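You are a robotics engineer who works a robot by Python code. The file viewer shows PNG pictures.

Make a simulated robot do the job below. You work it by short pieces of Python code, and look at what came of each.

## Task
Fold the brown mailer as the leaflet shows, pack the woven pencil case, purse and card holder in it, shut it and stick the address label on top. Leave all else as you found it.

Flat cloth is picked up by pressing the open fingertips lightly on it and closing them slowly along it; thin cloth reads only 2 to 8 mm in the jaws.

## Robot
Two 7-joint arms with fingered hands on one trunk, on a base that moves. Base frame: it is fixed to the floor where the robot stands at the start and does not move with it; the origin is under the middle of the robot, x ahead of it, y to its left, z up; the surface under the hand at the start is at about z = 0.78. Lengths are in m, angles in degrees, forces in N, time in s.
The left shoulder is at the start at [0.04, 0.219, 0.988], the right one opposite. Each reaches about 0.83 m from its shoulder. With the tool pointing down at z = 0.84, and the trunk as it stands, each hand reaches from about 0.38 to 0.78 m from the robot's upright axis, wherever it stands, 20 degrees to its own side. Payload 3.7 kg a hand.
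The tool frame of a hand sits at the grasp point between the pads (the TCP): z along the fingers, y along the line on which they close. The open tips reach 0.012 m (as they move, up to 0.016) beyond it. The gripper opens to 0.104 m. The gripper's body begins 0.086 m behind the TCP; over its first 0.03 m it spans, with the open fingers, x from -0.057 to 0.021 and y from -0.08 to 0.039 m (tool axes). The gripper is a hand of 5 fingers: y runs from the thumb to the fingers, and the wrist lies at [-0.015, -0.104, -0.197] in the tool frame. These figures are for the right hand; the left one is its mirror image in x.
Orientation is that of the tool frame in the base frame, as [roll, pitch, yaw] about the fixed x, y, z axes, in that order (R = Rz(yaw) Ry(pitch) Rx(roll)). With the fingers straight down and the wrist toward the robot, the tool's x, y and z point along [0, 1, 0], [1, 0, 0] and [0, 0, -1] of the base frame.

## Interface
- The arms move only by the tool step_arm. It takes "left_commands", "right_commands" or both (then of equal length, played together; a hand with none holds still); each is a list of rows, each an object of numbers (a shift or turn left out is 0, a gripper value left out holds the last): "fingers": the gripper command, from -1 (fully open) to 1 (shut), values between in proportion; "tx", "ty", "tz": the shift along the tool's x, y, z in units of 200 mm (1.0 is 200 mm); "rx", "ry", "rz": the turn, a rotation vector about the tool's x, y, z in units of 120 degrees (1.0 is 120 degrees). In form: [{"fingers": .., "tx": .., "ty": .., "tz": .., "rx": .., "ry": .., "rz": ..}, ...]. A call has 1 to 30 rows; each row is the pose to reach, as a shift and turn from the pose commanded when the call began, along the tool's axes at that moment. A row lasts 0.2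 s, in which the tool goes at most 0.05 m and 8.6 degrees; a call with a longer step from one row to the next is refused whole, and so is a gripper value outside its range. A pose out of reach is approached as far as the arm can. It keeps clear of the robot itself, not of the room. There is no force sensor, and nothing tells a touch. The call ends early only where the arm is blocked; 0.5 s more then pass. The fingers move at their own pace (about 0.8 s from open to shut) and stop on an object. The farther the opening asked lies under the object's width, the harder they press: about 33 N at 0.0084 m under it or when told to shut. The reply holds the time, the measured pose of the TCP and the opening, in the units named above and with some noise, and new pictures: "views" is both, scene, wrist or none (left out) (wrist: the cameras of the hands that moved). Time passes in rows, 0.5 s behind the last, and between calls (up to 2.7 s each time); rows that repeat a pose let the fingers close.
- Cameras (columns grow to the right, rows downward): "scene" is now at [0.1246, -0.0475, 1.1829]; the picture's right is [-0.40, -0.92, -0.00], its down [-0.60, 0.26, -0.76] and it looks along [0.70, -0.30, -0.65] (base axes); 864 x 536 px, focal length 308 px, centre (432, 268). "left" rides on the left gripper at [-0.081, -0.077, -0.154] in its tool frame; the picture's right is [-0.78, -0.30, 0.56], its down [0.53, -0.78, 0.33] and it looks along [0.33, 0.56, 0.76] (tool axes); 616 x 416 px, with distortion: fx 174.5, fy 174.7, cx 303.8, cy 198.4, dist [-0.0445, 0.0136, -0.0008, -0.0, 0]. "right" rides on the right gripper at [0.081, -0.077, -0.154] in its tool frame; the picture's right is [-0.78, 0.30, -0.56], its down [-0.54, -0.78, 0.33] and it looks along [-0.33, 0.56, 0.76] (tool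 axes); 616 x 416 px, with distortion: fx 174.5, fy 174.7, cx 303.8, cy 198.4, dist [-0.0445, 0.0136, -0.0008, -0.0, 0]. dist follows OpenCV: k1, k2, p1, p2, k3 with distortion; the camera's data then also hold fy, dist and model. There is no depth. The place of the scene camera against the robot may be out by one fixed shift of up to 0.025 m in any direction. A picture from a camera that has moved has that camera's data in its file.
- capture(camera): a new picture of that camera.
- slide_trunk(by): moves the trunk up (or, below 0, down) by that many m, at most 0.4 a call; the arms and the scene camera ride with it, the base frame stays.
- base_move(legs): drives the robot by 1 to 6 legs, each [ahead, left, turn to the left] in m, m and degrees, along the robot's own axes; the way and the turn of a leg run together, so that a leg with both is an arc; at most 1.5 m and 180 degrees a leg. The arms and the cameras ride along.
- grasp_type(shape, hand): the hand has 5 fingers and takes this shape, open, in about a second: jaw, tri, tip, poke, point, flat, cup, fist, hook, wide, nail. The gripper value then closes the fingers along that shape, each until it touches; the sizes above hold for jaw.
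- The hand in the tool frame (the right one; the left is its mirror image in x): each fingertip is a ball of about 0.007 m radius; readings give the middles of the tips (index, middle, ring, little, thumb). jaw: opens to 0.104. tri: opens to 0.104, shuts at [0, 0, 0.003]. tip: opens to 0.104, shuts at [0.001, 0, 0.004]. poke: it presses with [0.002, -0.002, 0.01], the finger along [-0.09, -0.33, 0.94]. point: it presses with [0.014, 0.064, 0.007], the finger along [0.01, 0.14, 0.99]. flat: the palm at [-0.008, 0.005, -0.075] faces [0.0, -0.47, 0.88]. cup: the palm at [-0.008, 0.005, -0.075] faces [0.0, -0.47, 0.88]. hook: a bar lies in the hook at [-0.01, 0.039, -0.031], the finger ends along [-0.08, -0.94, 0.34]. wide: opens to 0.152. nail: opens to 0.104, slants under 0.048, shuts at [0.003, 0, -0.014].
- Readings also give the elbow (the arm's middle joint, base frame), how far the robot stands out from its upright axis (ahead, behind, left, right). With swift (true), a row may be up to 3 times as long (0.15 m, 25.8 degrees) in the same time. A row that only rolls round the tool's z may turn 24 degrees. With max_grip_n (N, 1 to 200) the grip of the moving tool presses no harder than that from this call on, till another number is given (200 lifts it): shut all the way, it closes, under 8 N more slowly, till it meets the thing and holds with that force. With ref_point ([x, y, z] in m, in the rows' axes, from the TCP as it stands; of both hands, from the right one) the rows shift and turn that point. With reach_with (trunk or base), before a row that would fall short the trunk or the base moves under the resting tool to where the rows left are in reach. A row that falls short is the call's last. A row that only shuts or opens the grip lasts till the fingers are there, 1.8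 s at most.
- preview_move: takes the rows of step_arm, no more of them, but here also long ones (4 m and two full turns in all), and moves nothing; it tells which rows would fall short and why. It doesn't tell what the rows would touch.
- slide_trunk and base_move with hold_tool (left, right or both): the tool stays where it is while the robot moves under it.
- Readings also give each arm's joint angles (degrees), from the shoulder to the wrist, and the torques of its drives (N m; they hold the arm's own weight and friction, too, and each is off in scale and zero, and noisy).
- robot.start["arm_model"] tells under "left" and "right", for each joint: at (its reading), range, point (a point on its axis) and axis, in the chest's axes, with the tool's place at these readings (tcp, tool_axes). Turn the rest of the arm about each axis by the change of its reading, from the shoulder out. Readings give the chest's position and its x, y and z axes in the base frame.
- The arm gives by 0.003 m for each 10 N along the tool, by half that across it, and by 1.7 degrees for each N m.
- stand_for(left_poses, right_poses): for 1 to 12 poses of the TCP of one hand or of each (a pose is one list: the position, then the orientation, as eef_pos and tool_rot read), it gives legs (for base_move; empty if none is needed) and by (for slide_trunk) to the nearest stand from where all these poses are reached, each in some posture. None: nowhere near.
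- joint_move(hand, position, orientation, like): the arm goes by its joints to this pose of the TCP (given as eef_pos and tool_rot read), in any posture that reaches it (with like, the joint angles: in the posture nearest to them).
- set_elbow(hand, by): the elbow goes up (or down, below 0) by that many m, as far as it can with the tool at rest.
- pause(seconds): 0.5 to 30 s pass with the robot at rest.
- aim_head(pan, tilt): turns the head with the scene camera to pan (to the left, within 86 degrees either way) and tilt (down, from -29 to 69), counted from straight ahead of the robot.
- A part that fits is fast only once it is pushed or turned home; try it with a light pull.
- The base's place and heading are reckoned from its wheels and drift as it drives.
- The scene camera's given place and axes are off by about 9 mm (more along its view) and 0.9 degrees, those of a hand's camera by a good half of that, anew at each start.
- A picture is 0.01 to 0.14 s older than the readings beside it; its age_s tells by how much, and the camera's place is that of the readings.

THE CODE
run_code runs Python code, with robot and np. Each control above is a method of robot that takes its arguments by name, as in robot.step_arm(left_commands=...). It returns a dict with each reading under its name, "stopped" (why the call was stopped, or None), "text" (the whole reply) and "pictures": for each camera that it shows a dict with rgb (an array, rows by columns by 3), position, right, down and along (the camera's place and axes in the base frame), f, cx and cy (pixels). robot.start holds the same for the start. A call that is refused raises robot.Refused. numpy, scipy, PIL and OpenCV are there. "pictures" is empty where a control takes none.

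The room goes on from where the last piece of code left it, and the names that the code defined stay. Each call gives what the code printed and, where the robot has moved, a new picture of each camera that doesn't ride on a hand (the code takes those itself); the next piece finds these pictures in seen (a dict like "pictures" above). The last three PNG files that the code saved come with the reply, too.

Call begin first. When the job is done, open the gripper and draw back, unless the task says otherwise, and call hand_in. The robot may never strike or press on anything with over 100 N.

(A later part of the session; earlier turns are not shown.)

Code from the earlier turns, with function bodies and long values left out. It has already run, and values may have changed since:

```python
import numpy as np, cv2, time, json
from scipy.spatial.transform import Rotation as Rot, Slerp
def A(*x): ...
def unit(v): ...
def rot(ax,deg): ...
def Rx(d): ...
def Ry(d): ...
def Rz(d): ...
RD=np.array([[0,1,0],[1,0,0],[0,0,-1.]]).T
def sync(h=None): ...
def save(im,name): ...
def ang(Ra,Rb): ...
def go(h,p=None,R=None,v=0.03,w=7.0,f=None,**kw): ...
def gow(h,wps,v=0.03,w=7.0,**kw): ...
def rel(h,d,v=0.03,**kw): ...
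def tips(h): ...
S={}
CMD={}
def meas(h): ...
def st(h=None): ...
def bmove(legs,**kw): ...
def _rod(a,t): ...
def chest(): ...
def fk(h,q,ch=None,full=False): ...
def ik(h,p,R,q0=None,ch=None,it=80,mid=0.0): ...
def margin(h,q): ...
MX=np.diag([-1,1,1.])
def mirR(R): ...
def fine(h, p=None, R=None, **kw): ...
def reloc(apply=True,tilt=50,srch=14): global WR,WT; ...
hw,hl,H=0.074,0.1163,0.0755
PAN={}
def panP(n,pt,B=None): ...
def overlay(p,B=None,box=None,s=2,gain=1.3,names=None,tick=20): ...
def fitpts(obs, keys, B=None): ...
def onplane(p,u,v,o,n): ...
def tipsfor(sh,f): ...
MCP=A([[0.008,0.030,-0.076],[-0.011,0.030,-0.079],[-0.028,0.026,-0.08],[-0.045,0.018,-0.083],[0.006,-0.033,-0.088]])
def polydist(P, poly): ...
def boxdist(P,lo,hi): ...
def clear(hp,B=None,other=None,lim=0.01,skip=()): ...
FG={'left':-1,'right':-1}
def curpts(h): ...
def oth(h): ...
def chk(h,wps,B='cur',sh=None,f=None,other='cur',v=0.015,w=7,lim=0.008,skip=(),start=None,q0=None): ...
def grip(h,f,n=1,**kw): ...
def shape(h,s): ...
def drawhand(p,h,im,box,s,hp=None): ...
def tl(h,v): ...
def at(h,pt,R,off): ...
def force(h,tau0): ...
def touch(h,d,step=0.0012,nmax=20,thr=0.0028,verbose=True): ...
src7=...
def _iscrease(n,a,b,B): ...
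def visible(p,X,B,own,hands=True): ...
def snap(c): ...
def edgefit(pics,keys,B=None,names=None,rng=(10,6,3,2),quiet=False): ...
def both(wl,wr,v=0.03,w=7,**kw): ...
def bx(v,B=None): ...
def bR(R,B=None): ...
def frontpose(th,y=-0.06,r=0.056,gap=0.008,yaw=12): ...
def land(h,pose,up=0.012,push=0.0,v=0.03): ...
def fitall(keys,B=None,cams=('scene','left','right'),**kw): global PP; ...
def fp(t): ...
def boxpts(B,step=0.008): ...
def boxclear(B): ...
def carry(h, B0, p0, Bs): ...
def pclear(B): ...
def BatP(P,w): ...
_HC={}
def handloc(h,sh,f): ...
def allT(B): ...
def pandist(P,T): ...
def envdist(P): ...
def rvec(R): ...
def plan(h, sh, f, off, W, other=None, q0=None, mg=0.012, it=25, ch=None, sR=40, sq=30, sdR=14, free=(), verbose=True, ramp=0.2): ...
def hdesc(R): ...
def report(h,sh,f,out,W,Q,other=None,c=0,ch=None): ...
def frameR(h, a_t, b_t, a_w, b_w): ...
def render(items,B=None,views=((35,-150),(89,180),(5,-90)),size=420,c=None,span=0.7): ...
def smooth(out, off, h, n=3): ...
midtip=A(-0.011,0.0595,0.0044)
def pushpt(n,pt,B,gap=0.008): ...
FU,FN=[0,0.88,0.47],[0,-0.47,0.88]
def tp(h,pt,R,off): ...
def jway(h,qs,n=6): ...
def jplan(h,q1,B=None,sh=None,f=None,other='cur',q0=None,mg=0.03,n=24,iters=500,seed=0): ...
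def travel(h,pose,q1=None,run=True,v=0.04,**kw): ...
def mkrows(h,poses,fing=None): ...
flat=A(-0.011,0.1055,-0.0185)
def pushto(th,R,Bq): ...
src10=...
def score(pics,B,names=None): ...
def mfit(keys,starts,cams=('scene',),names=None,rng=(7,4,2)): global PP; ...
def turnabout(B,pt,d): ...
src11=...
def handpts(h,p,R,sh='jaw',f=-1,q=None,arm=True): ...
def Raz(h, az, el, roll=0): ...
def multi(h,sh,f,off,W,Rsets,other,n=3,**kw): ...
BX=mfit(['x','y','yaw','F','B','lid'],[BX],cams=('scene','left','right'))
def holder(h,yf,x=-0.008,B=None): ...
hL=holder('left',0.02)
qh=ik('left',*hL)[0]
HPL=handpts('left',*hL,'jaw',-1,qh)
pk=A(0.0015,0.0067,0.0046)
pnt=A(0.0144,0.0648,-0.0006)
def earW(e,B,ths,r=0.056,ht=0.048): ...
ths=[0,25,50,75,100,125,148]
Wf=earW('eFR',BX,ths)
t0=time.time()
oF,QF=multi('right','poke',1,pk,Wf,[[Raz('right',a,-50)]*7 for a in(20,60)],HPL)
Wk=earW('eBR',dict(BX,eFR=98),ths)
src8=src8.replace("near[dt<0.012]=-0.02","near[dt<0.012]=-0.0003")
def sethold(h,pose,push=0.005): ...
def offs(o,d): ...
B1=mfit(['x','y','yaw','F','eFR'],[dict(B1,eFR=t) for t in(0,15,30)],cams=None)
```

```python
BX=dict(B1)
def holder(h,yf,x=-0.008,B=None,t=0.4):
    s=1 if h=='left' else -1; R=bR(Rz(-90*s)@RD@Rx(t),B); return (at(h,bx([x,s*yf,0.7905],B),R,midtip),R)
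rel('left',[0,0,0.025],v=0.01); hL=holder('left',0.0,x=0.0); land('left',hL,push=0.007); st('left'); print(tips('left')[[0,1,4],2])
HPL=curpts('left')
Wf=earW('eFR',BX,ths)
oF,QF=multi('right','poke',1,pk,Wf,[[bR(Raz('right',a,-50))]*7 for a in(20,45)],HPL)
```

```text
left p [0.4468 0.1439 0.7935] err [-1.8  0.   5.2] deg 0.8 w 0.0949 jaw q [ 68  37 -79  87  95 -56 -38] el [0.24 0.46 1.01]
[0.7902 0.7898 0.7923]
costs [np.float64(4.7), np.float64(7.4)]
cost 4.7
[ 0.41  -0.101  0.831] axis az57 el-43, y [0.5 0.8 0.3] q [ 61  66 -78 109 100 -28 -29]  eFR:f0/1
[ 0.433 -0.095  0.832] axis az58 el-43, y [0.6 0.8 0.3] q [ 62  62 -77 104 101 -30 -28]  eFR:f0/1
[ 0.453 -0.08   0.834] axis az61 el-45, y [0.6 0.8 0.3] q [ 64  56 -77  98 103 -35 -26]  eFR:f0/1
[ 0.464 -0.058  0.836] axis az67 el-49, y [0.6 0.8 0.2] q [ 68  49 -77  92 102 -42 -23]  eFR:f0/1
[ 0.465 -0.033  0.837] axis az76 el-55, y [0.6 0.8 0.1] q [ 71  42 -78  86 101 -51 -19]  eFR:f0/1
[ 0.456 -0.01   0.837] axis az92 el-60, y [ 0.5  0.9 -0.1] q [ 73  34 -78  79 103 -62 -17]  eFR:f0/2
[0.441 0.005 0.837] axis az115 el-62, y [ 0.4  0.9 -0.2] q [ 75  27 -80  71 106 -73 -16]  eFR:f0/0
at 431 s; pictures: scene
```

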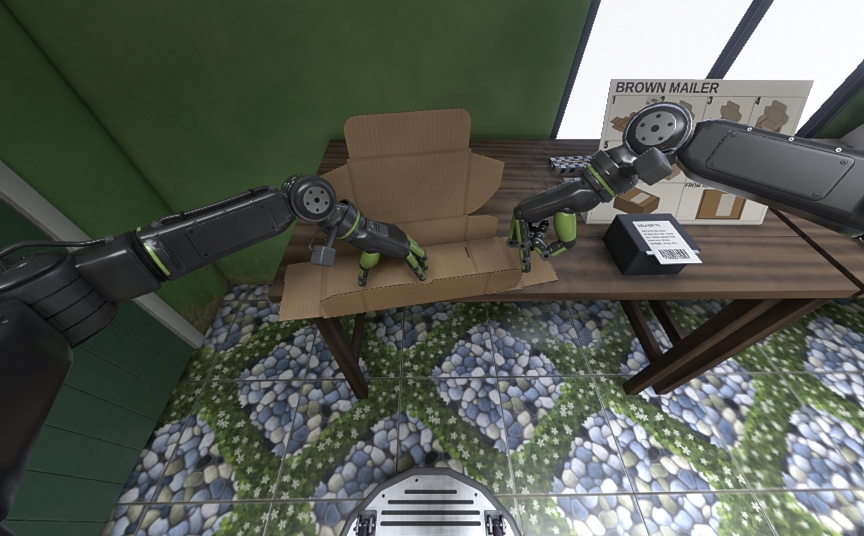

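```python
def balance(h,n=3,step=0.6):
    for k in range(n):
        p,R=CMD[h]; t=p+R@tl(h,midtip); R2=R@Rx(-step); go(h,t-R2@tl(h,midtip),R2)
        print(np.round(tips(h)[[0,1,4],2],4),'deg %.2f'%ang(CMD[h][1],meas(h)[1]),'dz %.1f'%((meas(h)[0]-CMD[h][0])[2]*1000))
rel('left',[0,0,-0.001]); balance('left',4)
```

```text
[0.7908 0.7911 0.7908] deg 1.12 dz 6.4
[0.7906 0.7905 0.7902] deg 0.81 dz 6.5
[0.79  0.79  0.789] deg 0.55 dz 6.3
[0.7896 0.7895 0.7882] deg 0.57 dz 6.7
at 435 s; pictures: scene
```

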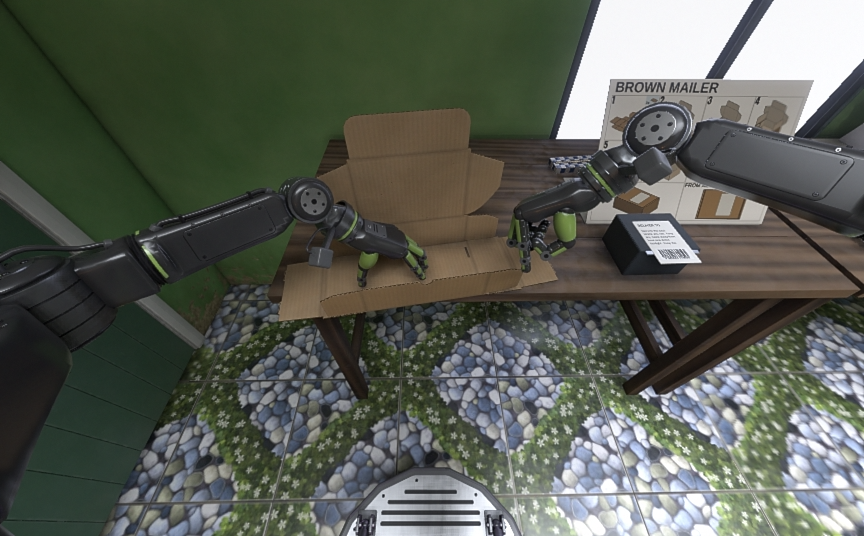

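```python
balance('left',1,-1.3)
B0=mfit(['x','y','yaw','F','eFR'],[BX],cams=('scene','left'))
go('right',*offs(oF[0],[-0.02,0,0.03])); fine('right',*offs(oF[0],[-0.012,0,0]))
gow('right',[oF[0]]+smooth(oF[:3],pk,'right',2),v=0.012)
B1=mfit(['x','y','yaw','F','eFR'],[dict(turnabout(BX,[0,0.1,0],d),eFR=t) for d,t in((0,45),(2,30),(5,15))],cams=('scene','left','right')); st()
save(np.hstack([overlay(PP['scene'],B1,s=2,box=(300,150,600,360)),overlay(PP['right'],B1,box=(130,70,480,350),s=1.5)]),'a')
```

```text
[0.7913 0.7906 0.7907] deg 0.77 dz 7.3
mfit {'x': 0.4687, 'y': 0.0866, 'yaw': 9.6, 'F': 87.1, 'eFR': 4.0} scores [0.83]
mfit {'x': 0.4704, 'y': 0.0866, 'yaw': 10.7, 'F': 95.1, 'eFR': 28.7} scores [0.84, 0.76, 0.76]
left p [0.4485 0.1438 0.7938] err [-0.1 -0.2  7.6] deg 1.0 w 0.0928 jaw q [ 68  37 -78  86  96 -55 -39] el [0.24 0.46 1.01]
right p [ 0.4513 -0.0801  0.8344] err [-1.3 -0.5  0.2] deg 0.5 w 0.0001 poke q [ 77  57 -94  99 112 -27 -30] el [ 0.16 -0.4   1.07]
at 444 s; pictures: scene, a.png
```

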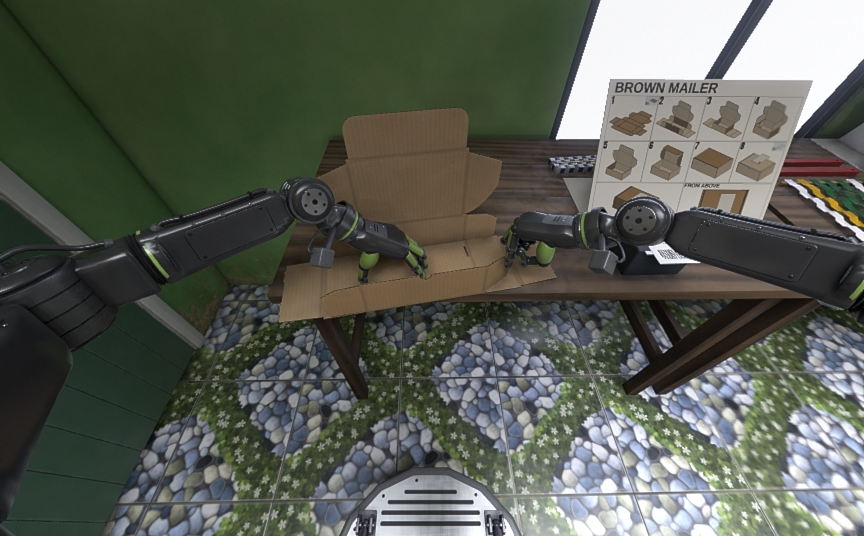

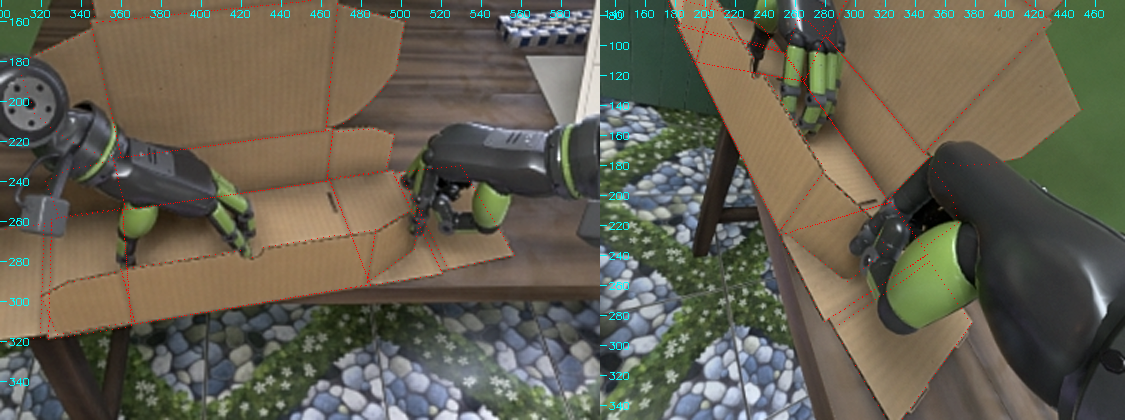

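```python
def Rat(ths,o,t):
    return Slerp(ths,Rot.from_matrix([x[1] for x in o]))(float(np.clip(t,ths[0],ths[-1]))).as_matrix()
def earpt(e,B,t,r=0.056,ht=0.048):
    g=-1 if e[1]=='F' else 1; s=1 if e[2]=='L' else -1
    return pushpt(e,(g*(hw+ht),s*(0.1128+r)),dict(B,**{e:t}))
def earstep(h,e,B,t0,t1,o,cams=('scene','left','right'),lag=10,**kw):
    n=max(1,int(abs(t1-t0)/12)); w=e[1]
    gow(h,[tp(h,earpt(e,B,t,**kw),Rat(ths,o,t),pk) for t in np.linspace(t0,t1,n+1)[1:]],v=0.012)
    return mfit(['x','y','yaw',w,e],[dict(B,**{e:t1-lag+d,w:B[w]+d2}) for d,d2 in((0,0),(-10,-5),(8,0),(0,-8))],cams=cams)
B1=earstep('right','eFR',B1,35,62,oF)
B1=earstep('right','eFR',B1,62,85,oF)
B1=earstep('right','eFR',B1,85,108,oF)
def two(B,h,box=(300,150,600,360)): save(np.hstack([overlay(PP['scene'],B,s=420/(box[3]-box[1]),box=box),overlay(PP[h],B,box=(130,70,480,350),s=1.5)]),'a')
two(B1,'right')
```

```text
mfit {'x': 0.4759, 'y': 0.0928, 'yaw': 14.1, 'F': 94.0, 'eFR': 32.5} scores [0.82, 0.81, 0.81, 0.73]
mfit {'x': 0.4777, 'y': 0.0926, 'yaw': 14.8, 'F': 92.9, 'eFR': 83.8} scores [0.81, 0.81, 0.8, 0.8]
mfit {'x': 0.4771, 'y': 0.0929, 'yaw': 14.9, 'F': 92.2, 'eFR': 109.6} scores [0.83, 0.83, 0.82, 0.81]
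at 454 s; pictures: scene, a.png
```

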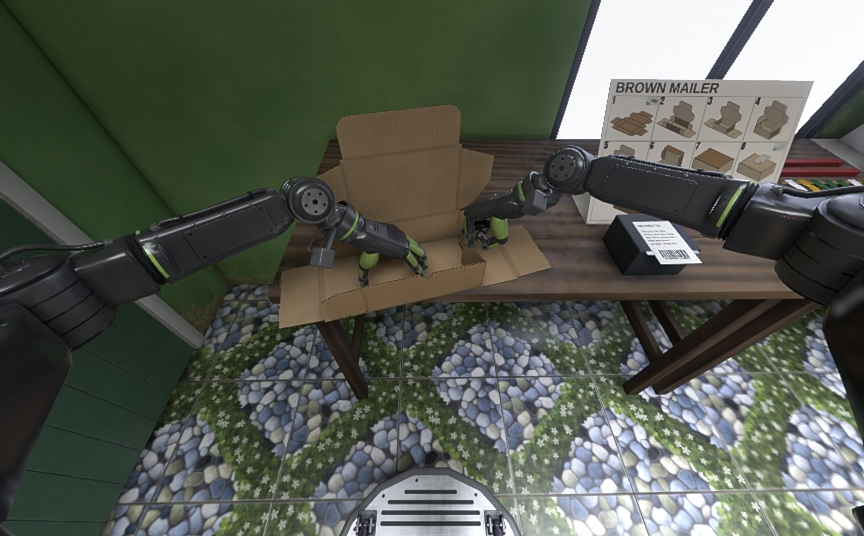

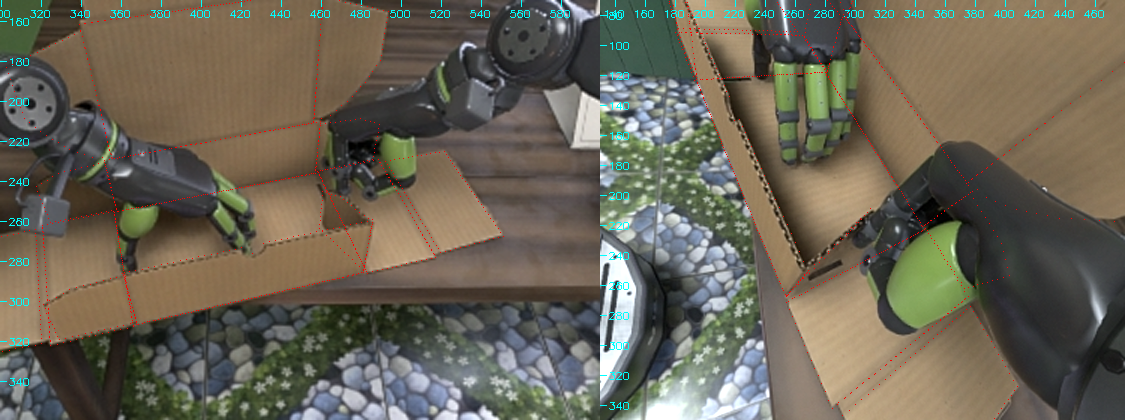

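```python
B1=earstep('right','eFR',B1,108,126,oF,lag=0)
B1=earstep('right','eFR',B1,126,140,oF,lag=0)
gow('right',[tp('right',earpt('eFR',B1,t),Rat(ths,oF,t),pk) for t in(130,118,105,92,80)],v=0.015)
B2=mfit(['x','y','yaw','F','eFR'],[dict(B1,eFR=t,F=f) for t in(90,100) for f in(84,90)],cams=('scene','left','right')); two(B2,'right')
```

```text
mfit {'x': 0.4787, 'y': 0.093, 'yaw': 14.7, 'F': 86.2, 'eFR': 123.9} scores [0.85, 0.85, 0.85, 0.85]
mfit {'x': 0.4779, 'y': 0.0932, 'yaw': 14.5, 'F': 79.2, 'eFR': 134.9} scores [0.88, 0.87, 0.79, 0.79]
mfit {'x': 0.4778, 'y': 0.0931, 'yaw': 14.7, 'F': 82.1, 'eFR': 99.4} scores [0.85, 0.85, 0.85, 0.85]
at 463 s; pictures: scene, a.png
```

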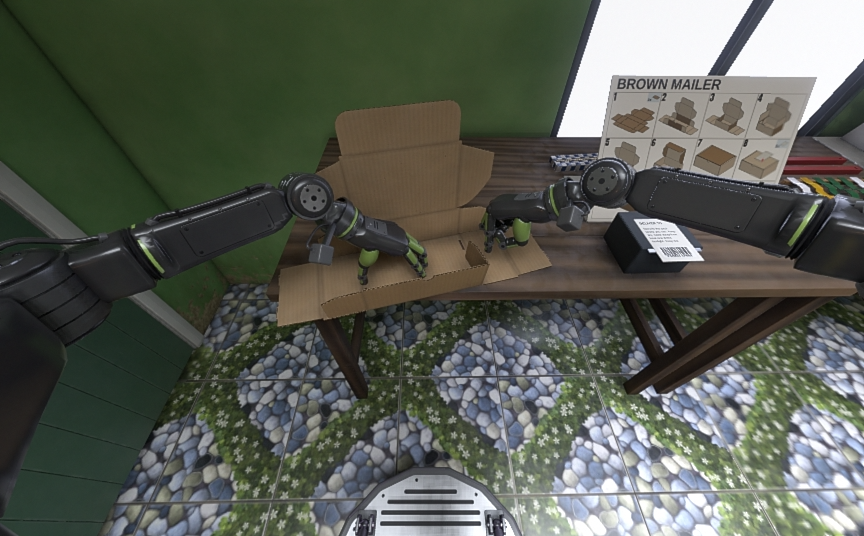

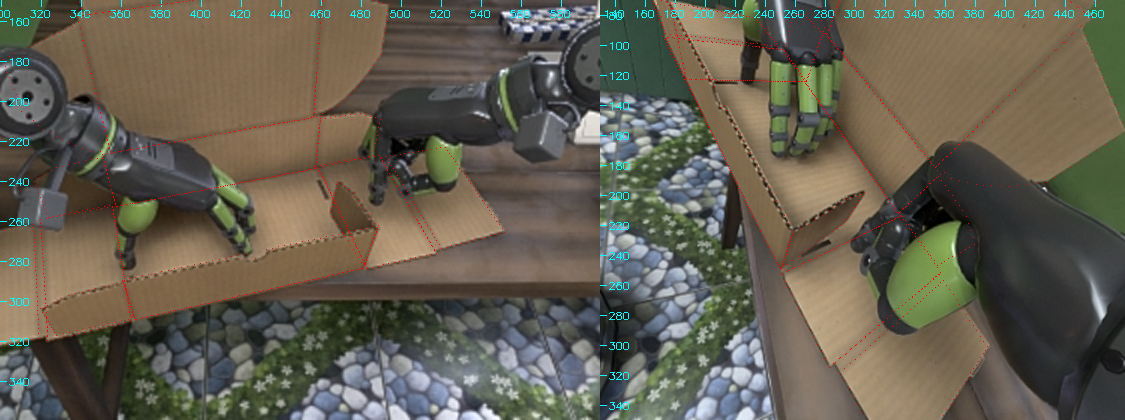

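```python
BX=dict(B2); HPL=curpts('left')
rel('right',[0,-0.04,0.02])
def earW(e,B,ths,r=0.056,hts=None):
    hts=hts or [0.036,0.036,0.038,0.042,0.046,0.048,0.048]
    return [dict(p=earpt(e,B,t,r,ht),B=dict(B,**{e:t}),touch=(e,)) for t,ht in zip(ths,hts)]
ths=[0,25,50,75,100,120,140]
Wk=earW('eBR',BX,ths,r=0.058)
sets=[[bR(Raz('right',a+da*k/6,e+de*k/6,r+dr*k/6)) for k in range(7)] for a,e,r,da,de,dr in((70,-30,0,-40,-15,0),(80,-25,40,-40,-20,-20),(90,-20,60,-50,-25,-40),(75,-33,-40,-10,0,-30),(60,-30,70,-20,-15,-30))]
oK,QK=multi('right','poke',1,pk,Wk,sets,HPL)
sets=[[bR(Raz('right',a+da*k/6,e+de*k/6,r+dr*k/6)) for k in range(7)] for a,e,r,da,de,dr in((70,-30,0,-40,-15,0),(60,-25,40,-30,-20,-20),(50,-30,70,-20,-15,-30))]
oK2,QK2=multi('right','point',1,pnt,Wk,sets,HPL)
```

```text
costs [np.float64(21.4), np.float64(44.6), np.float64(55.9), np.float64(57.8), np.float64(98.7)]
cost 21.4
[ 0.596 -0.058  0.82 ] axis az73 el-44, y [0.9 0.5 0. ] q [ 72  23 -74  35 122 -57 -24]  eBR:f0/-4
[ 0.571 -0.063  0.82 ] axis az78 el-45, y [ 0.9  0.5 -0. ] q [ 71  27 -74  43 121 -58 -19]  eBR:f0/-3
[ 0.546 -0.056  0.821] axis az75 el-44, y [ 0.9  0.4 -0. ] q [ 69  35 -76  60 116 -50  -5]  eBR:f0/-2
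[ 0.526 -0.039  0.825] axis az70 el-43, y [ 1.   0.3 -0.1] q [ 68  40 -78  74 107 -41  16]  eBR:f0/0
[ 0.515 -0.015  0.83 ] axis az74 el-47, y [ 1.   0.2 -0.2] q [ 69  38 -77  76  98 -47  35]  eBR:f0/1
[0.513 0.006 0.833] axis az63 el-53, y [ 1.  -0.  -0.3] q [ 72  37 -80  84  78 -48  63]  eBR:f0/2
[0.519 0.025 0.832] axis az57 el-44, y [ 1.   0.  -0.1] q [ 67  38 -78  88  68 -37  67]  eBR:f0/3
costs [np.float64(14.3), np.float64(26.0), np.float64(195.9)]
cost 14.3
[ 0.55  -0.095  0.823] axis az88 el-56, y [ 0.8  0.5 -0.2] q [ 76  27 -78  42 113 -68 -13]  eBR:f0/0
[ 0.526 -0.101  0.815] axis az75 el-55, y [ 0.8  0.5 -0.1] q [ 72  39 -77  65 108 -56  -9]  eBR:f0/0
[ 0.506 -0.099  0.817] axis az78 el-56, y [ 0.8  0.6 -0.1] q [ 70  41 -75  69 106 -59 -12]  eBR:f0/0
[ 0.489 -0.084  0.82 ] axis az73 el-59, y [ 0.8  0.6 -0.1] q [ 69  43 -74  80  97 -56  -6]  eBR:f0/0
[ 0.478 -0.061  0.825] axis az61 el-62, y [ 0.8  0.6 -0. ] q [ 68  43 -73  89  83 -56   6]  eBR:f0/0
[ 0.489 -0.047  0.842] axis az104 el-68, y [ 0.6  0.7 -0.3] q [ 74  27 -70  64  93 -79 -10]  eBR:f0/0
[ 0.487 -0.022  0.847] axis az104 el-72, y [ 0.7  0.6 -0.4] q [ 75  24 -71  66  87 -80   5]  eBR:f0/0
at 466 s; pictures: scene
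```

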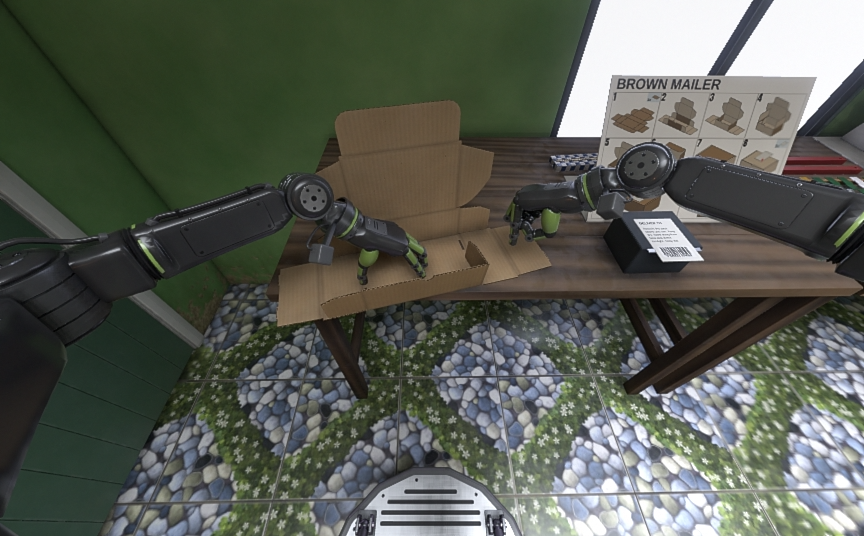

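```python
rel('right',[-0.01,-0.02,0.03]); shape('right','point'); FG['right']=1; grip('right',1,3); print(S['right_fingertips'])
pnt=A(S['right_fingertips'][0]); oK=[tp('right',w['p'],o[1],pnt) for w,o in zip(Wk,oK2)]
HT=[0.036,0.036,0.038,0.042,0.046,0.048,0.048]
def earstep(h,e,B,t0,t1,o,off,cams=('scene','left','right'),lag=5,r=0.058,fit=True):
    n=max(1,int(abs(t1-t0)/12)); w=e[1]
    gow(h,[tp(h,earpt(e,B,t,r,np.interp(t,ths,HT)),Rat(ths,o,t),off) for t in np.linspace(t0,t1,n+1)[1:]],v=0.012)
    if fit: return mfit(['x','y','yaw',w,e],[dict(B,**{e:t1-lag+d,w:B[w]+d2}) for d,d2 in((0,0),(-12,0),(-25,3),(8,0),(0,-6))],cams=cams)
ap=[offs(oK[0],bR(np.eye(3))@A(-0.02,-0.05,0.02)),offs(oK[0],bR(np.eye(3))@A(0.014,-0.04,0.005)),offs(oK[0],bR(np.eye(3))@A(0.012,0,0))]
chk('right',ap); gow('right',ap[:2]); fine('right'); go('right',*ap[2],v=0.012); st('right')
B1=earstep('right','eBR',BX,-10,25,oK,pnt)
B1=earstep('right','eBR',B1,25,50,oK,pnt)
B1=earstep('right','eBR',B1,50,75,oK,pnt); two(B1,'right')
```

```text
[[0.0134, 0.0592, 0.0021], [-0.0104, -0.007, -0.0581], [-0.026, -0.0102, -0.0622], [-0.0368, -0.0098, -0.0665], [0.0161, 0.0315, -0.0268]]
r [ 0.549 -0.146  0.845] m34  
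r [ 0.579 -0.128  0.83 ] m5 IKERR 0.005 [ 78.  13. -45.   8.  85. -79. -31.] 
r [ 0.567 -0.09   0.825] m12  eBR:f4/3
right p [ 0.5631 -0.0892  0.8247] err [-4.3  0.3 -0. ] deg 0.6 w 0.0001 point q [  83   24 -102   36  136  -62  -20] el [ 0.28 -0.26  1.07]
mfit {'x': 0.478, 'y': 0.0935, 'yaw': 14.3, 'B': 94.3, 'eBR': 19.5} scores [0.85, 0.85, 0.85, 0.85]
mfit {'x': 0.4747, 'y': 0.0931, 'yaw': 13.4, 'B': 94.9, 'eBR': 44.2} scores [0.87, 0.87, 0.87, 0.86]
mfit {'x': 0.4756, 'y': 0.0924, 'yaw': 13.4, 'B': 93.9, 'eBR': 76.4} scores [0.85, 0.85, 0.85, 0.85]
at 484 s; pictures: scene, a.png
```

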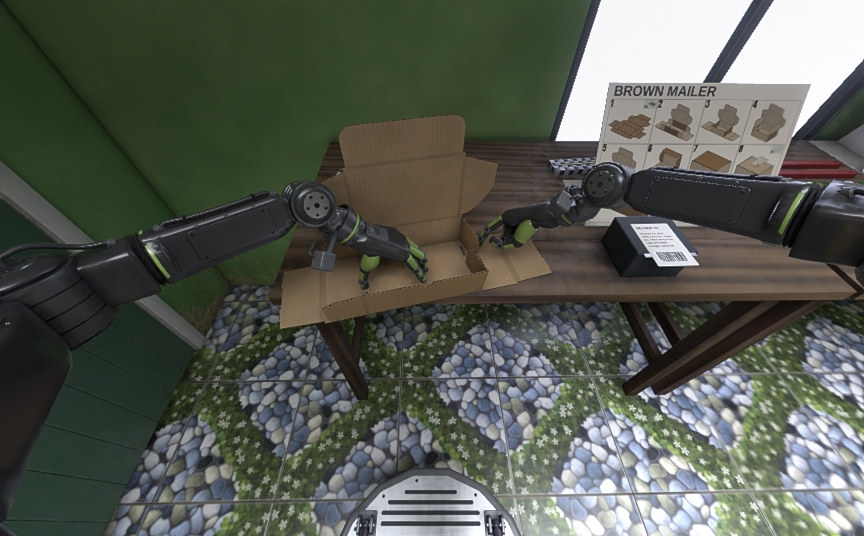

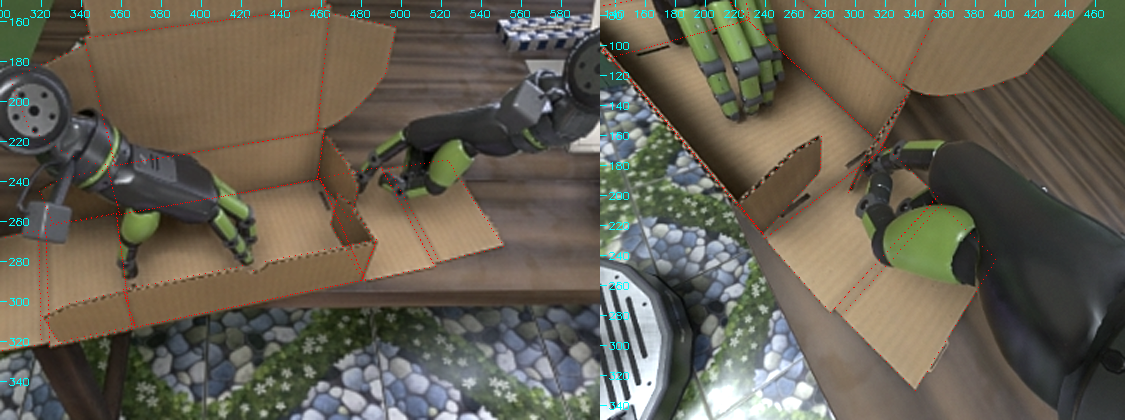

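```python
B1=earstep('right','eBR',B1,75,100,oK,pnt,lag=0)
B1=earstep('right','eBR',B1,100,121,oK,pnt,lag=0)
B1=earstep('right','eBR',B1,121,138,oK,pnt,lag=3)
earstep('right','eBR',B1,138,80,oK,pnt,fit=False); rel('right',[-0.01,-0.04,0.03])
B2=mfit(['x','y','yaw','F','eFR','B','eBR','lid'],[dict(B1,eBR=t,B=f) for t in(90,100) for f in(82,88)],cams=('scene','left','right')); two(B2,'right')
```

```text
mfit {'x': 0.4753, 'y': 0.0919, 'yaw': 13.4, 'B': 91.7, 'eBR': 101.6} scores [0.85, 0.85, 0.85, 0.85]
mfit {'x': 0.4756, 'y': 0.0921, 'yaw': 13.3, 'B': 88.6, 'eBR': 123.7} scores [0.87, 0.87, 0.87, 0.86]
mfit {'x': 0.4751, 'y': 0.0917, 'yaw': 13.3, 'B': 84.0, 'eBR': 138.9} scores [0.88, 0.88, 0.88, 0.87]
mfit {'x': 0.4764, 'y': 0.0926, 'yaw': 13.4, 'F': 82.3, 'eFR': 99.8, 'B': 80.4, 'eBR': 101.5, 'lid': 1.5} scores [0.85, 0.85, 0.85, 0.85]
at 499 s; pictures: scene, a.png
```

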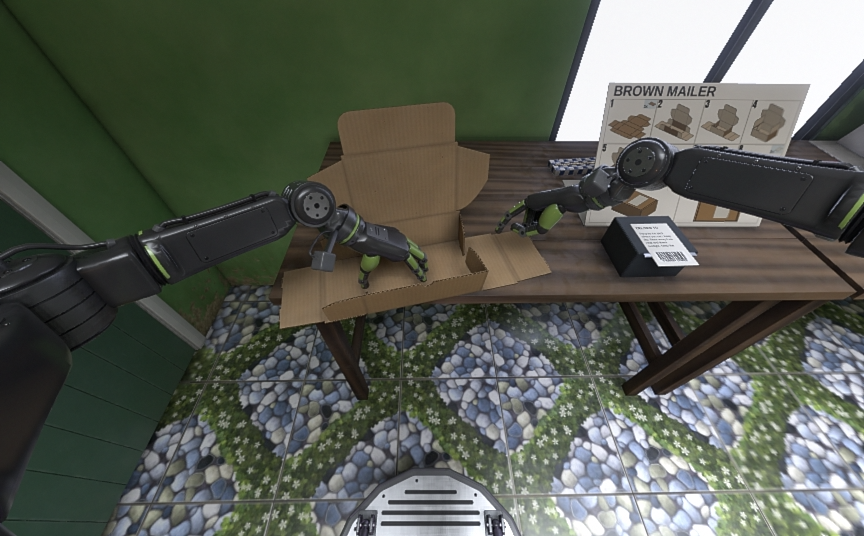

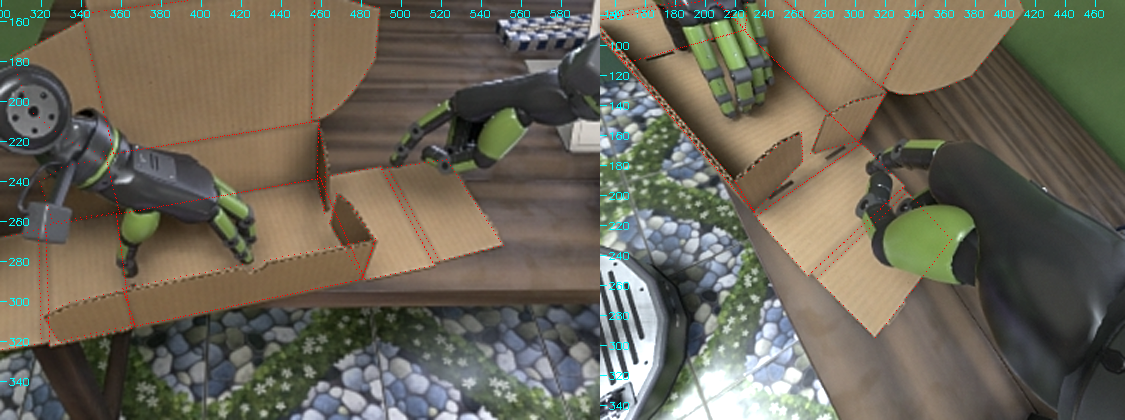

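```python
BX=dict(B2)
rel('right',[-0.02,-0.02,0.07]); rel('left',[0,0,0.03],v=0.015); rel('left',[-0.03,0.03,0.07]); rel('left',[-0.02,0.09,0.0]); sync()
hR=holder('right',0.028,x=0.0,t=-0.2); qh=ik('right',*hR)[0]; print(qh,clear(handpts('right',*hR,'jaw',-1,qh),BX,lim=0.02))
sethold('right',hR,push=0.008); print(tips('right')[[0,1,4],2])
shape('left','point'); FG['left']=1; grip('left',1,3); print(S['left_fingertips'][0])
HPR=curpts('right'); pntL=A(S['left_fingertips'][0])*A(-1,1,1)
Wf=earW('eFL',BX,ths,r=0.058)
oF,QF=multi('left','point',1,pntL,Wf,[[bR(Raz('left',-a,e))]*7 for a,e in((40,-60),(70,-60))],HPR)
Wk=earW('eBL',dict(BX,eFL=100),ths,r=0.058)
oK,QK=multi('left','point',1,pntL,Wk,[[bR(Rz(0)@mirR(Rz(-14.7)@o[1])) for o in oK2]],HPR)
```

```text
[ 80.0274  20.466  -96.7162  55.897  125.8395 -65.7714 -80.8335] {'table': ('f0', 4), 'base': ('f0', 2), 'eFR': ('f4', 15), 'sR': ('f4', 2)}
jplan cost 0.4 worst 0.005
right p [0.484  0.0041 0.7925] err [-1.9 -0.8  5.8] deg 0.7 w 0.1014 jaw q [ 79  21 -96  58 125 -65 -80] el [ 0.28 -0.25  1.06]
[0.7896 0.7907 0.7899]
[-0.0147, 0.0616, -0.0001]
costs [np.float64(17.1), np.float64(20.4)]
cost 17.1
[0.345 0.301 0.822] axis az-39 el-58, y [ 0.3 -0.9 -0. ] q [ 54  76 -72 127  69 -43 -22]  eFL:f0/-1
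[0.366 0.305 0.823] axis az-41 el-59, y [ 0.4 -0.9 -0. ] q [ 55  73 -70 122  74 -45 -23]  eFL:f0/-2
[0.388 0.297 0.83 ] axis az-46 el-64, y [ 0.4 -0.9 -0.1] q [ 57  66 -66 115  79 -56 -21]  eFL:f0/-3
[0.402 0.279 0.837] axis az-54 el-68, y [ 0.5 -0.9 -0.1] q [ 59  59 -64 109  81 -63 -16]  eFL:f0/-3
[0.408 0.254 0.839] axis az-57 el-66, y [ 0.5 -0.8 -0.1] q [ 61  56 -66 108  80 -62  -9]  eFL:f0/-3
[0.406 0.233 0.837] axis az-57 el-63, y [ 0.6 -0.8 -0. ] q [ 61  56 -68 110  77 -57  -3]  eFL:f0/-2
[0.4   0.214 0.834] axis az-58 el-62, y [ 0.6 -0.8 -0. ] q [ 61  54 -69 111  75 -56   0]  eFL:f0/-1
costs [np.float64(5.8)]
cost 5.8
[0.464 0.294 0.834] axis az-66 el-72, y [ 0.9 -0.  -0.4] q [ 72  53 -77  91  81 -66  45]  eBL:f0/2
[0.439 0.286 0.837] axis az-60 el-72, y [ 0.9 -0.  -0.3] q [ 71  56 -78  99  77 -66  51]  eBL:f0/3
[0.421 0.269 0.842] axis az-55 el-73, y [ 0.9 -0.  -0.3] q [ 72  56 -78 105  73 -69  57]  eBL:f0/2
[0.412 0.244 0.849] axis az-47 el-75, y [ 0.9  0.  -0.3] q [ 72  52 -77 109  69 -74  64]  eBL:f0/0
[0.414 0.215 0.854] axis az-35 el-78, y [ 0.9  0.1 -0.3] q [ 73  46 -77 108  65 -81  71]  eBL:f0/-1
[0.423 0.192 0.857] axis az-17 el-80, y [ 0.9  0.2 -0.3] q [ 74  38 -76 104  63 -88  76]  eBL:f0/-1
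[0.437 0.174 0.855] axis az-2 el-81, y [ 0.9  0.2 -0.3] q [ 73  33 -75 100  60 -92  78]  eBL:f0/-2
at 517 s; pictures: scene
```

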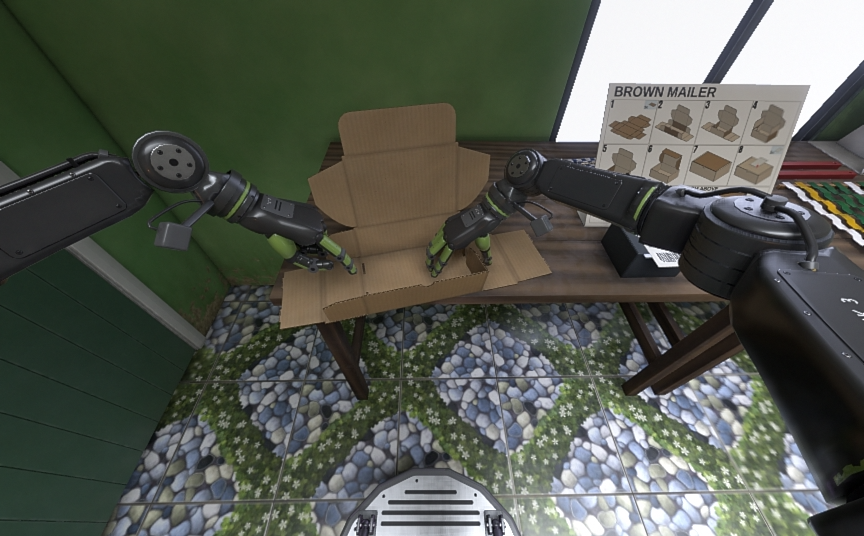

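```python
Q_=bR(np.eye(3))
BX=mfit(['x','y','yaw','F','B'],[BX],cams=('scene','left','right'))
ap=[offs(oF[0],Q_@A(-0.03,0.02,0.07)),offs(oF[0],Q_@A(-0.02,0,0.0))]
chk('left',ap); gow('left',ap); fine('left')
B1=BX
for a,b in((-12,25),(25,50),(50,75),(75,100),(100,121),(121,138)):
    B1=earstep('left','eFL',B1,a,b,oF,pntL,lag=3)
    if B1['eFL']<b-20: print('stuck'); break
two(B1,'left')
```

```text
mfit {'x': 0.4756, 'y': 0.092, 'yaw': 13.5, 'F': 82.5, 'B': 79.6} scores [0.83]
l [0.311 0.314 0.892] m7  
l [0.325 0.297 0.822] m8  
mfit {'x': 0.4758, 'y': 0.0924, 'yaw': 12.6, 'F': 90.3, 'eFL': 23.1} scores [0.77, 0.77, 0.77, 0.77]
mfit {'x': 0.4767, 'y': 0.0929, 'yaw': 12.4, 'F': 92.3, 'eFL': 52.0} scores [0.84, 0.84, 0.84, 0.84]
mfit {'x': 0.477, 'y': 0.0929, 'yaw': 12.4, 'F': 92.0, 'eFL': 76.5} scores [0.85, 0.85, 0.85, 0.84]
mfit {'x': 0.4771, 'y': 0.093, 'yaw': 12.3, 'F': 90.8, 'eFL': 101.0} scores [0.84, 0.84, 0.84, 0.83]
mfit {'x': 0.4765, 'y': 0.0933, 'yaw': 12.1, 'F': 88.9, 'eFL': 119.3} scores [0.83, 0.83, 0.83, 0.83]
mfit {'x': 0.4755, 'y': 0.0928, 'yaw': 12.0, 'F': 85.8, 'eFL': 135.9} scores [0.81, 0.81, 0.81, 0.81]
at 533 s; pictures: scene, a.png
```

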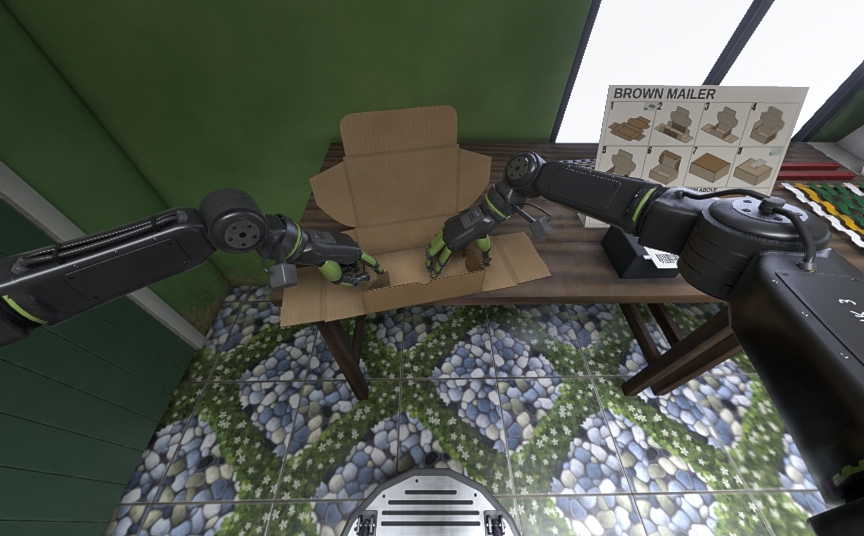

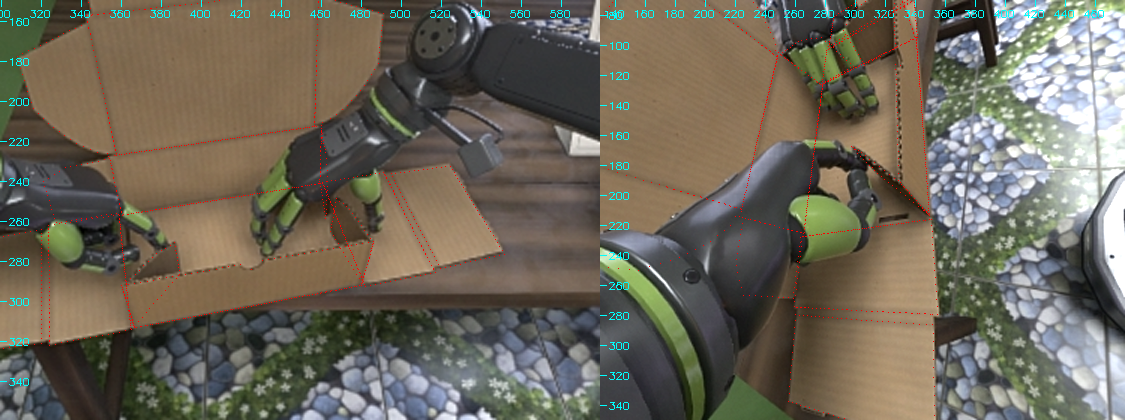

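```python
earstep('left','eFL',B1,138,80,oF,pntL,fit=False); rel('left',Q_@A(0,0.04,0.01))
BX=mfit(['x','y','yaw','F','eFL','B'],[dict(B1,eFL=100,F=f) for f in(82,88)],cams=('scene','left','right'))
Q_=bR(np.eye(3)); k0=tp('left',earpt('eBL',BX,0,0.058,0.036),oK[0][1],pntL)
ap=[offs(k0,Q_@A(-0.04,0.055,0.02)),offs(k0,Q_@A(0.016,0.045,0.005)),offs(k0,Q_@A(0.014,0,0))]
chk('left',ap); gow('left',ap[:2]); fine('left'); go('left',*ap[2],v=0.012)
B1=BX
for a,b in((-12,25),(25,50),(50,75),(75,100),(100,121),(121,138)):
    B1=earstep('left','eBL',B1,a,b,oK,pntL,lag=3)
    if B1['eBL']<b-20: print('stuck'); break
else:
    earstep('left','eBL',B1,138,80,oK,pntL,fit=False); rel('left',Q_@A(0,0.05,0.02))
    B1=mfit(['x','y','yaw','F','eFL','B','eBL','eFR','eBR','lid'],[dict(B1,eBL=100,B=f) for f in(80,88)],cams=('scene','left','right'))
two(B1,'left')
```

```text
mfit {'x': 0.4765, 'y': 0.0931, 'yaw': 12.2, 'F': 86.3, 'eFL': 99.2, 'B': 79.7} scores [0.84, 0.84]
l [0.417 0.339 0.853] m37  
l [0.474 0.341 0.838] m45  
l [0.482 0.297 0.833] m45  eBL:f4/2
mfit {'x': 0.4768, 'y': 0.0927, 'yaw': 12.4, 'B': 89.4, 'eBL': 16.2} scores [0.85, 0.84, 0.84, 0.84]
mfit {'x': 0.4756, 'y': 0.0915, 'yaw': 12.9, 'B': 91.4, 'eBL': 49.2} scores [0.85, 0.85, 0.85, 0.85]
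mfit {'x': 0.4759, 'y': 0.092, 'yaw': 13.1, 'B': 91.5, 'eBL': 74.7} scores [0.84, 0.84, 0.84, 0.84]
mfit {'x': 0.476, 'y': 0.0919, 'yaw': 13.1, 'B': 89.5, 'eBL': 99.5} scores [0.84, 0.84, 0.84, 0.84]
mfit {'x': 0.4761, 'y': 0.0917, 'yaw': 13.0, 'B': 86.7, 'eBL': 120.2} scores [0.83, 0.83, 0.83, 0.82]
mfit {'x': 0.4763, 'y': 0.0918, 'yaw': 12.9, 'B': 81.9, 'eBL': 137.3} scores [0.82, 0.82, 0.81, 0.8]
mfit {'x': 0.4759, 'y': 0.0919, 'yaw': 12.9, 'F': 87.1, 'eFL': 100.0, 'B': 79.6, 'eBL': 101.4, 'eFR': 99.3, 'eBR': 98.8, 'lid': 1.5} scores [0.85, 0.85]
at 569 s; pictures: scene, a.png
```

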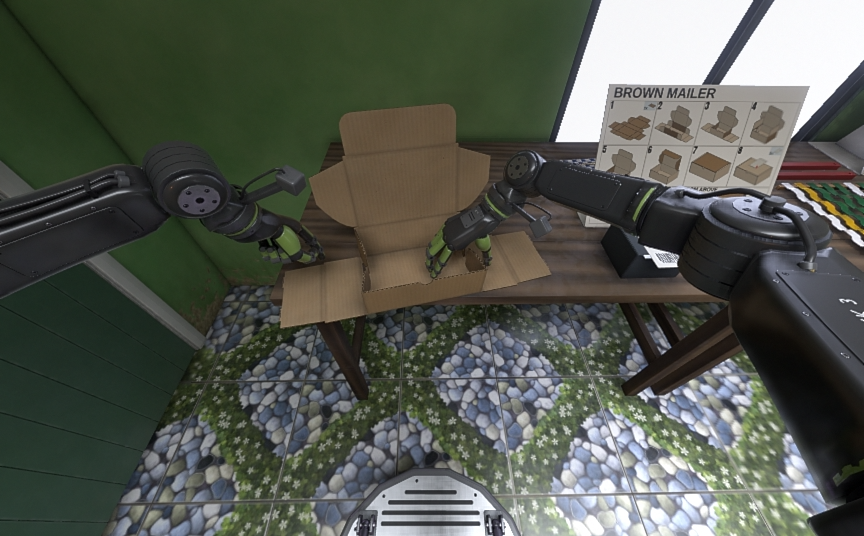

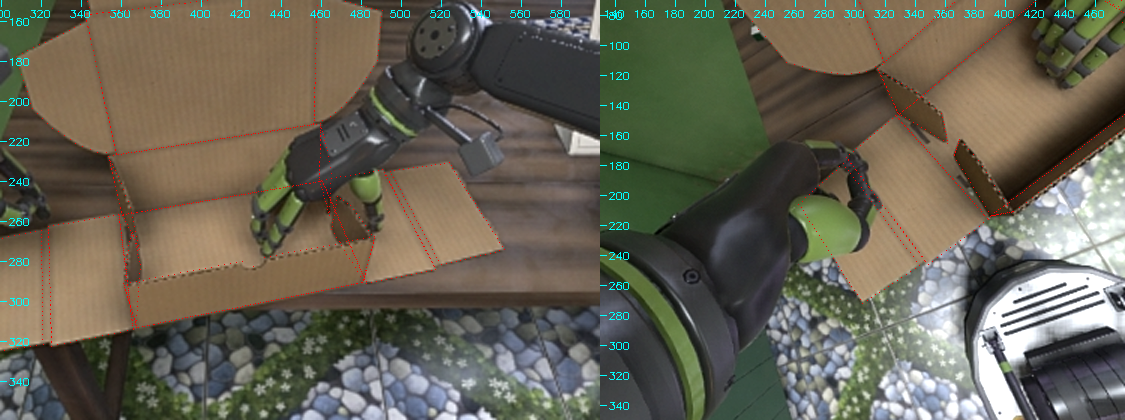

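```python
BX=dict(B1); HPR=curpts('right')
SEQ=[(0,0),(15,2),(30,5),(45,9),(60,14),(75,20),(88,29),(90,42),(90,55)]
def sideB(n,B,s,u): return dict(B,**{'s'+n:s,'p'+n:u,'i'+n:u})
def innerpt(n,B,r=0.032,x=-0.048): return pushpt('i'+n,(x,(1 if n=='L' else -1)*(0.1988+r)),B)
def sideW(n,B): return [dict(p=innerpt(n,sideB(n,B,s,u)),B=sideB(n,B,s,u),touch=('i'+n,'p'+n)) for s,u in SEQ]
W1=sideW('L',BX); print(W1[0]['p'])
def sideR(h,n,W,dirv,back,al,lag=0.75):
    out=[]; sg=1 if n=='L' else -1
    for w in W:
        B=w['B']; t=np.radians(100+(B['s'+n]+2*B['p'+n]-100)*lag); nn=bR(np.eye(3))@A(0,-sg*np.sin(t),np.cos(t)); xb=bR(np.eye(3))[:,0]
        out.append(frameR(h,dirv,back,xb*np.cos(np.radians(al))+nn*np.sin(np.radians(al)),nn))
    return out
t0=time.time()
o1,Q1=multi('left','flat',-1,flat,W1,[sideR('left','L',W1,FU,FN,25)],HPR)
o1p,Q1p=multi('left','point',1,pntL,W1,[sideR('left','L',W1,[0,0.14,0.99],bk,al,lg) for bk,al,lg in (([0,1,0],30,0.6),([1,0,0],30,0.6),([0,1,0],15,0.3),([1,1,0],30,0.5))],HPR); print(time.time()-t0)
```

```text
[0.3777 0.3062 0.7732]
costs [np.float64(251.9)]
cost 251.9
[0.279 0.294 0.815] axis az1 el49, y [ 1.   0.2 -0.2] q [   8   35  -74   79 -113 -101  -55]  iL:f1/0
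[0.281 0.279 0.844] axis az-17 el44, y [ 0.9  0.3 -0.2] q [  10   45  -78   90 -115  -92  -72]  iL:f1/0
[0.286 0.254 0.869] axis az-32 el32, y [ 0.9  0.3 -0.1] q [  13   56  -81  104 -114  -78  -92]  iL:f1/0
[0.291 0.224 0.885] axis az-40 el19, y [ 0.9  0.3 -0. ] q [  19   65  -85  117 -107  -63 -112]  iL:f1/0
[0.296 0.195 0.891] axis az-45 el4, y [1.  0.3 0.1] q [  33   71  -93  128  -93  -49 -135]  iL:f1/0
[0.3   0.169 0.886] axis az-50 el-8, y [1.  0.2 0.1] q [  61   72 -114  134  -72  -39 -159]  pL:f2/4 iL:f1/0
[0.343 0.087 0.888] axis az-10 el-47, y [ 0.7  0.7 -0.1] q [ 120    4 -133  135   47  -76 -160]  iL:f1/0
[0.346 0.074 0.873] axis az-4 el-55, y [ 0.7  0.7 -0.1] q [ 130   -9 -138  127   62  -57 -164]  iL:f2/-3
[0.336 0.083 0.875] axis az-22 el-66, y [ 0.8  0.5 -0.3] q [ 142  -12 -149  127   59  -26 -167]  F:f2/3 eFL:f2/7 iL:f2/-7
costs [np.float64(28.8), np.float64(36.7), np.float64(67.4), np.float64(126.9)]
cost 28.8
[0.357 0.365 0.785] axis az-11 el13, y [ 0.3 -1.   0. ] q [  13   65  -78  102 -105  -67   55]  iL:f0/0
[0.359 0.363 0.817] axis az-13 el15, y [ 0.3 -1.   0.1] q [  14   68  -77  106 -106  -67   55]  iL:f0/-1
[0.365 0.353 0.851] axis az-17 el14, y [ 0.2 -1.   0. ] q [  17   73  -77  113 -105  -61   53]  iL:f0/-2
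[0.371 0.332 0.877] axis az-18 el15, y [ 0.2 -1.   0. ] q [  18   73  -76  118 -103  -59   51]  iL:f0/-3
[0.38  0.303 0.895] axis az-18 el12, y [ 0.2 -1.   0.1] q [ 23  72 -76 124 -93 -52  46]  iL:f0/-3
[0.395 0.268 0.907] axis az-23 el3, y [ 0.1 -1.   0. ] q [ 31  73 -76 130 -75 -39  38]  iL:f0/-3
[0.411 0.233 0.905] axis az-28 el-7, y [-0. -1. -0.] q [ 43  70 -78 132 -44 -27  17]  iL:f0/-2
[0.419 0.218 0.895] axis az-30 el-18, y [-0.1 -1.  -0.1] q [ 54  67 -81 132  -4 -28 -12]  iL:f0/0
[0.422 0.211 0.888] axis az-25 el-32, y [-0.1 -1.  -0.3] q [ 65  60 -84 132  26 -45 -32]  pL:f4/6 iL:f0/0
7.995634078979492
at 569 s; pictures: none, as the robot has not moved
```

```python
src12=r'''
def gang(B,n): return B.get(n,0)+(B.get('u'+n[1],0) if n in('pL','pR','iL','iR') else 0)
def panT(n,B):
    d=PAN[n]
    if d['par'] is None: return A(B['x'],B['y'],B.get('z',0.7806)),Rz(B['yaw'])@Ry(B.get('pitch',0))@Rx(B.get('roll',0))
    t,R=panT(d['par'],B); Q=_rod(d['ax'],np.radians(gang(B,n))); return t+R@(d['a']-Q@d['a']),R@Q
def sideB(n,B,s,u): return dict(B,**{'s'+n:s,'u'+n:u})
'''
open('lib12.py','w').write(src12); exec(src12)
for nm,sv in(('lib7.py',src7),('lib10.py',src10)):
    sv=sv.replace('abs(B.get(c,0))<35','abs(gang(B,c))<35'); exec(sv); open(nm,'w').write(sv)
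o1=o1p; Q1=Q1p; Q_=bR(np.eye(3))
pre=offs(o1[0],Q_@A(-0.035,0.0,-0.015))
wps=travel('left',pre,ik('left',*pre,Q1[0])[0],run=False,iters=900); print([np.round(p+R@tl('left',pntL),2).tolist() for p,R in wps])
gow('left',wps,v=0.04,w=8); fine('left',*pre); st('left')
go('left',*offs(o1[0],[0,0,-0.012]),v=0.01)
def sidestep(h,n,B,k,o,off,r=0.032,x=-0.048,su=None,cams=('scene','left','right')):
    s,u=su or SEQ[k]; go(h,*tp(h,innerpt(n,sideB(n,B,s,u),r,x),o[k][1],off),v=0.01,w=4)
    return mfit(['x','y','yaw','s'+n,'u'+n],[sideB(n,B,s+a,u+b) for a,b in((0,0),(-6,2),(-12,6),(4,-5))],cams=cams)
B1=BX
for k in(1,2,3): B1=sidestep('left','L',B1,k,o1,pntL)
two(B1,'left',(250,150,550,360))
```

```text
jplan cost 8.0 worst -0.000
[[0.45, 0.37, 0.82], [0.45, 0.48, 0.81], [0.49, 0.58, 0.82], [0.53, 0.66, 0.86], [0.56, 0.65, 0.9], [0.56, 0.57, 0.9], [0.5, 0.48, 0.9], [0.43, 0.41, 0.92], [0.36, 0.39, 0.95], [0.34, 0.37, 0.94], [0.34, 0.33, 0.88], [0.34, 0.3, 0.76]]
left p [0.3206 0.3581 0.7699] err [-2.5  1.  -0.3] deg 0.1 w 0.0001 point q [  37   62 -116  103  -96  -85   50] el [0.09 0.56 0.98]
mfit {'x': 0.4762, 'y': 0.092, 'yaw': 12.9, 'sL': 16.1, 'uL': 2.8} scores [0.81, 0.81, 0.81, 0.81]
mfit {'x': 0.4761, 'y': 0.092, 'yaw': 12.8, 'sL': 32.4, 'uL': 4.9} scores [0.79, 0.79, 0.79, 0.79]
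mfit {'x': 0.4759, 'y': 0.0922, 'yaw': 12.7, 'sL': 50.3, 'uL': 4.6} scores [0.78, 0.78, 0.78, 0.78]
at 590 s; pictures: scene, a.png
```

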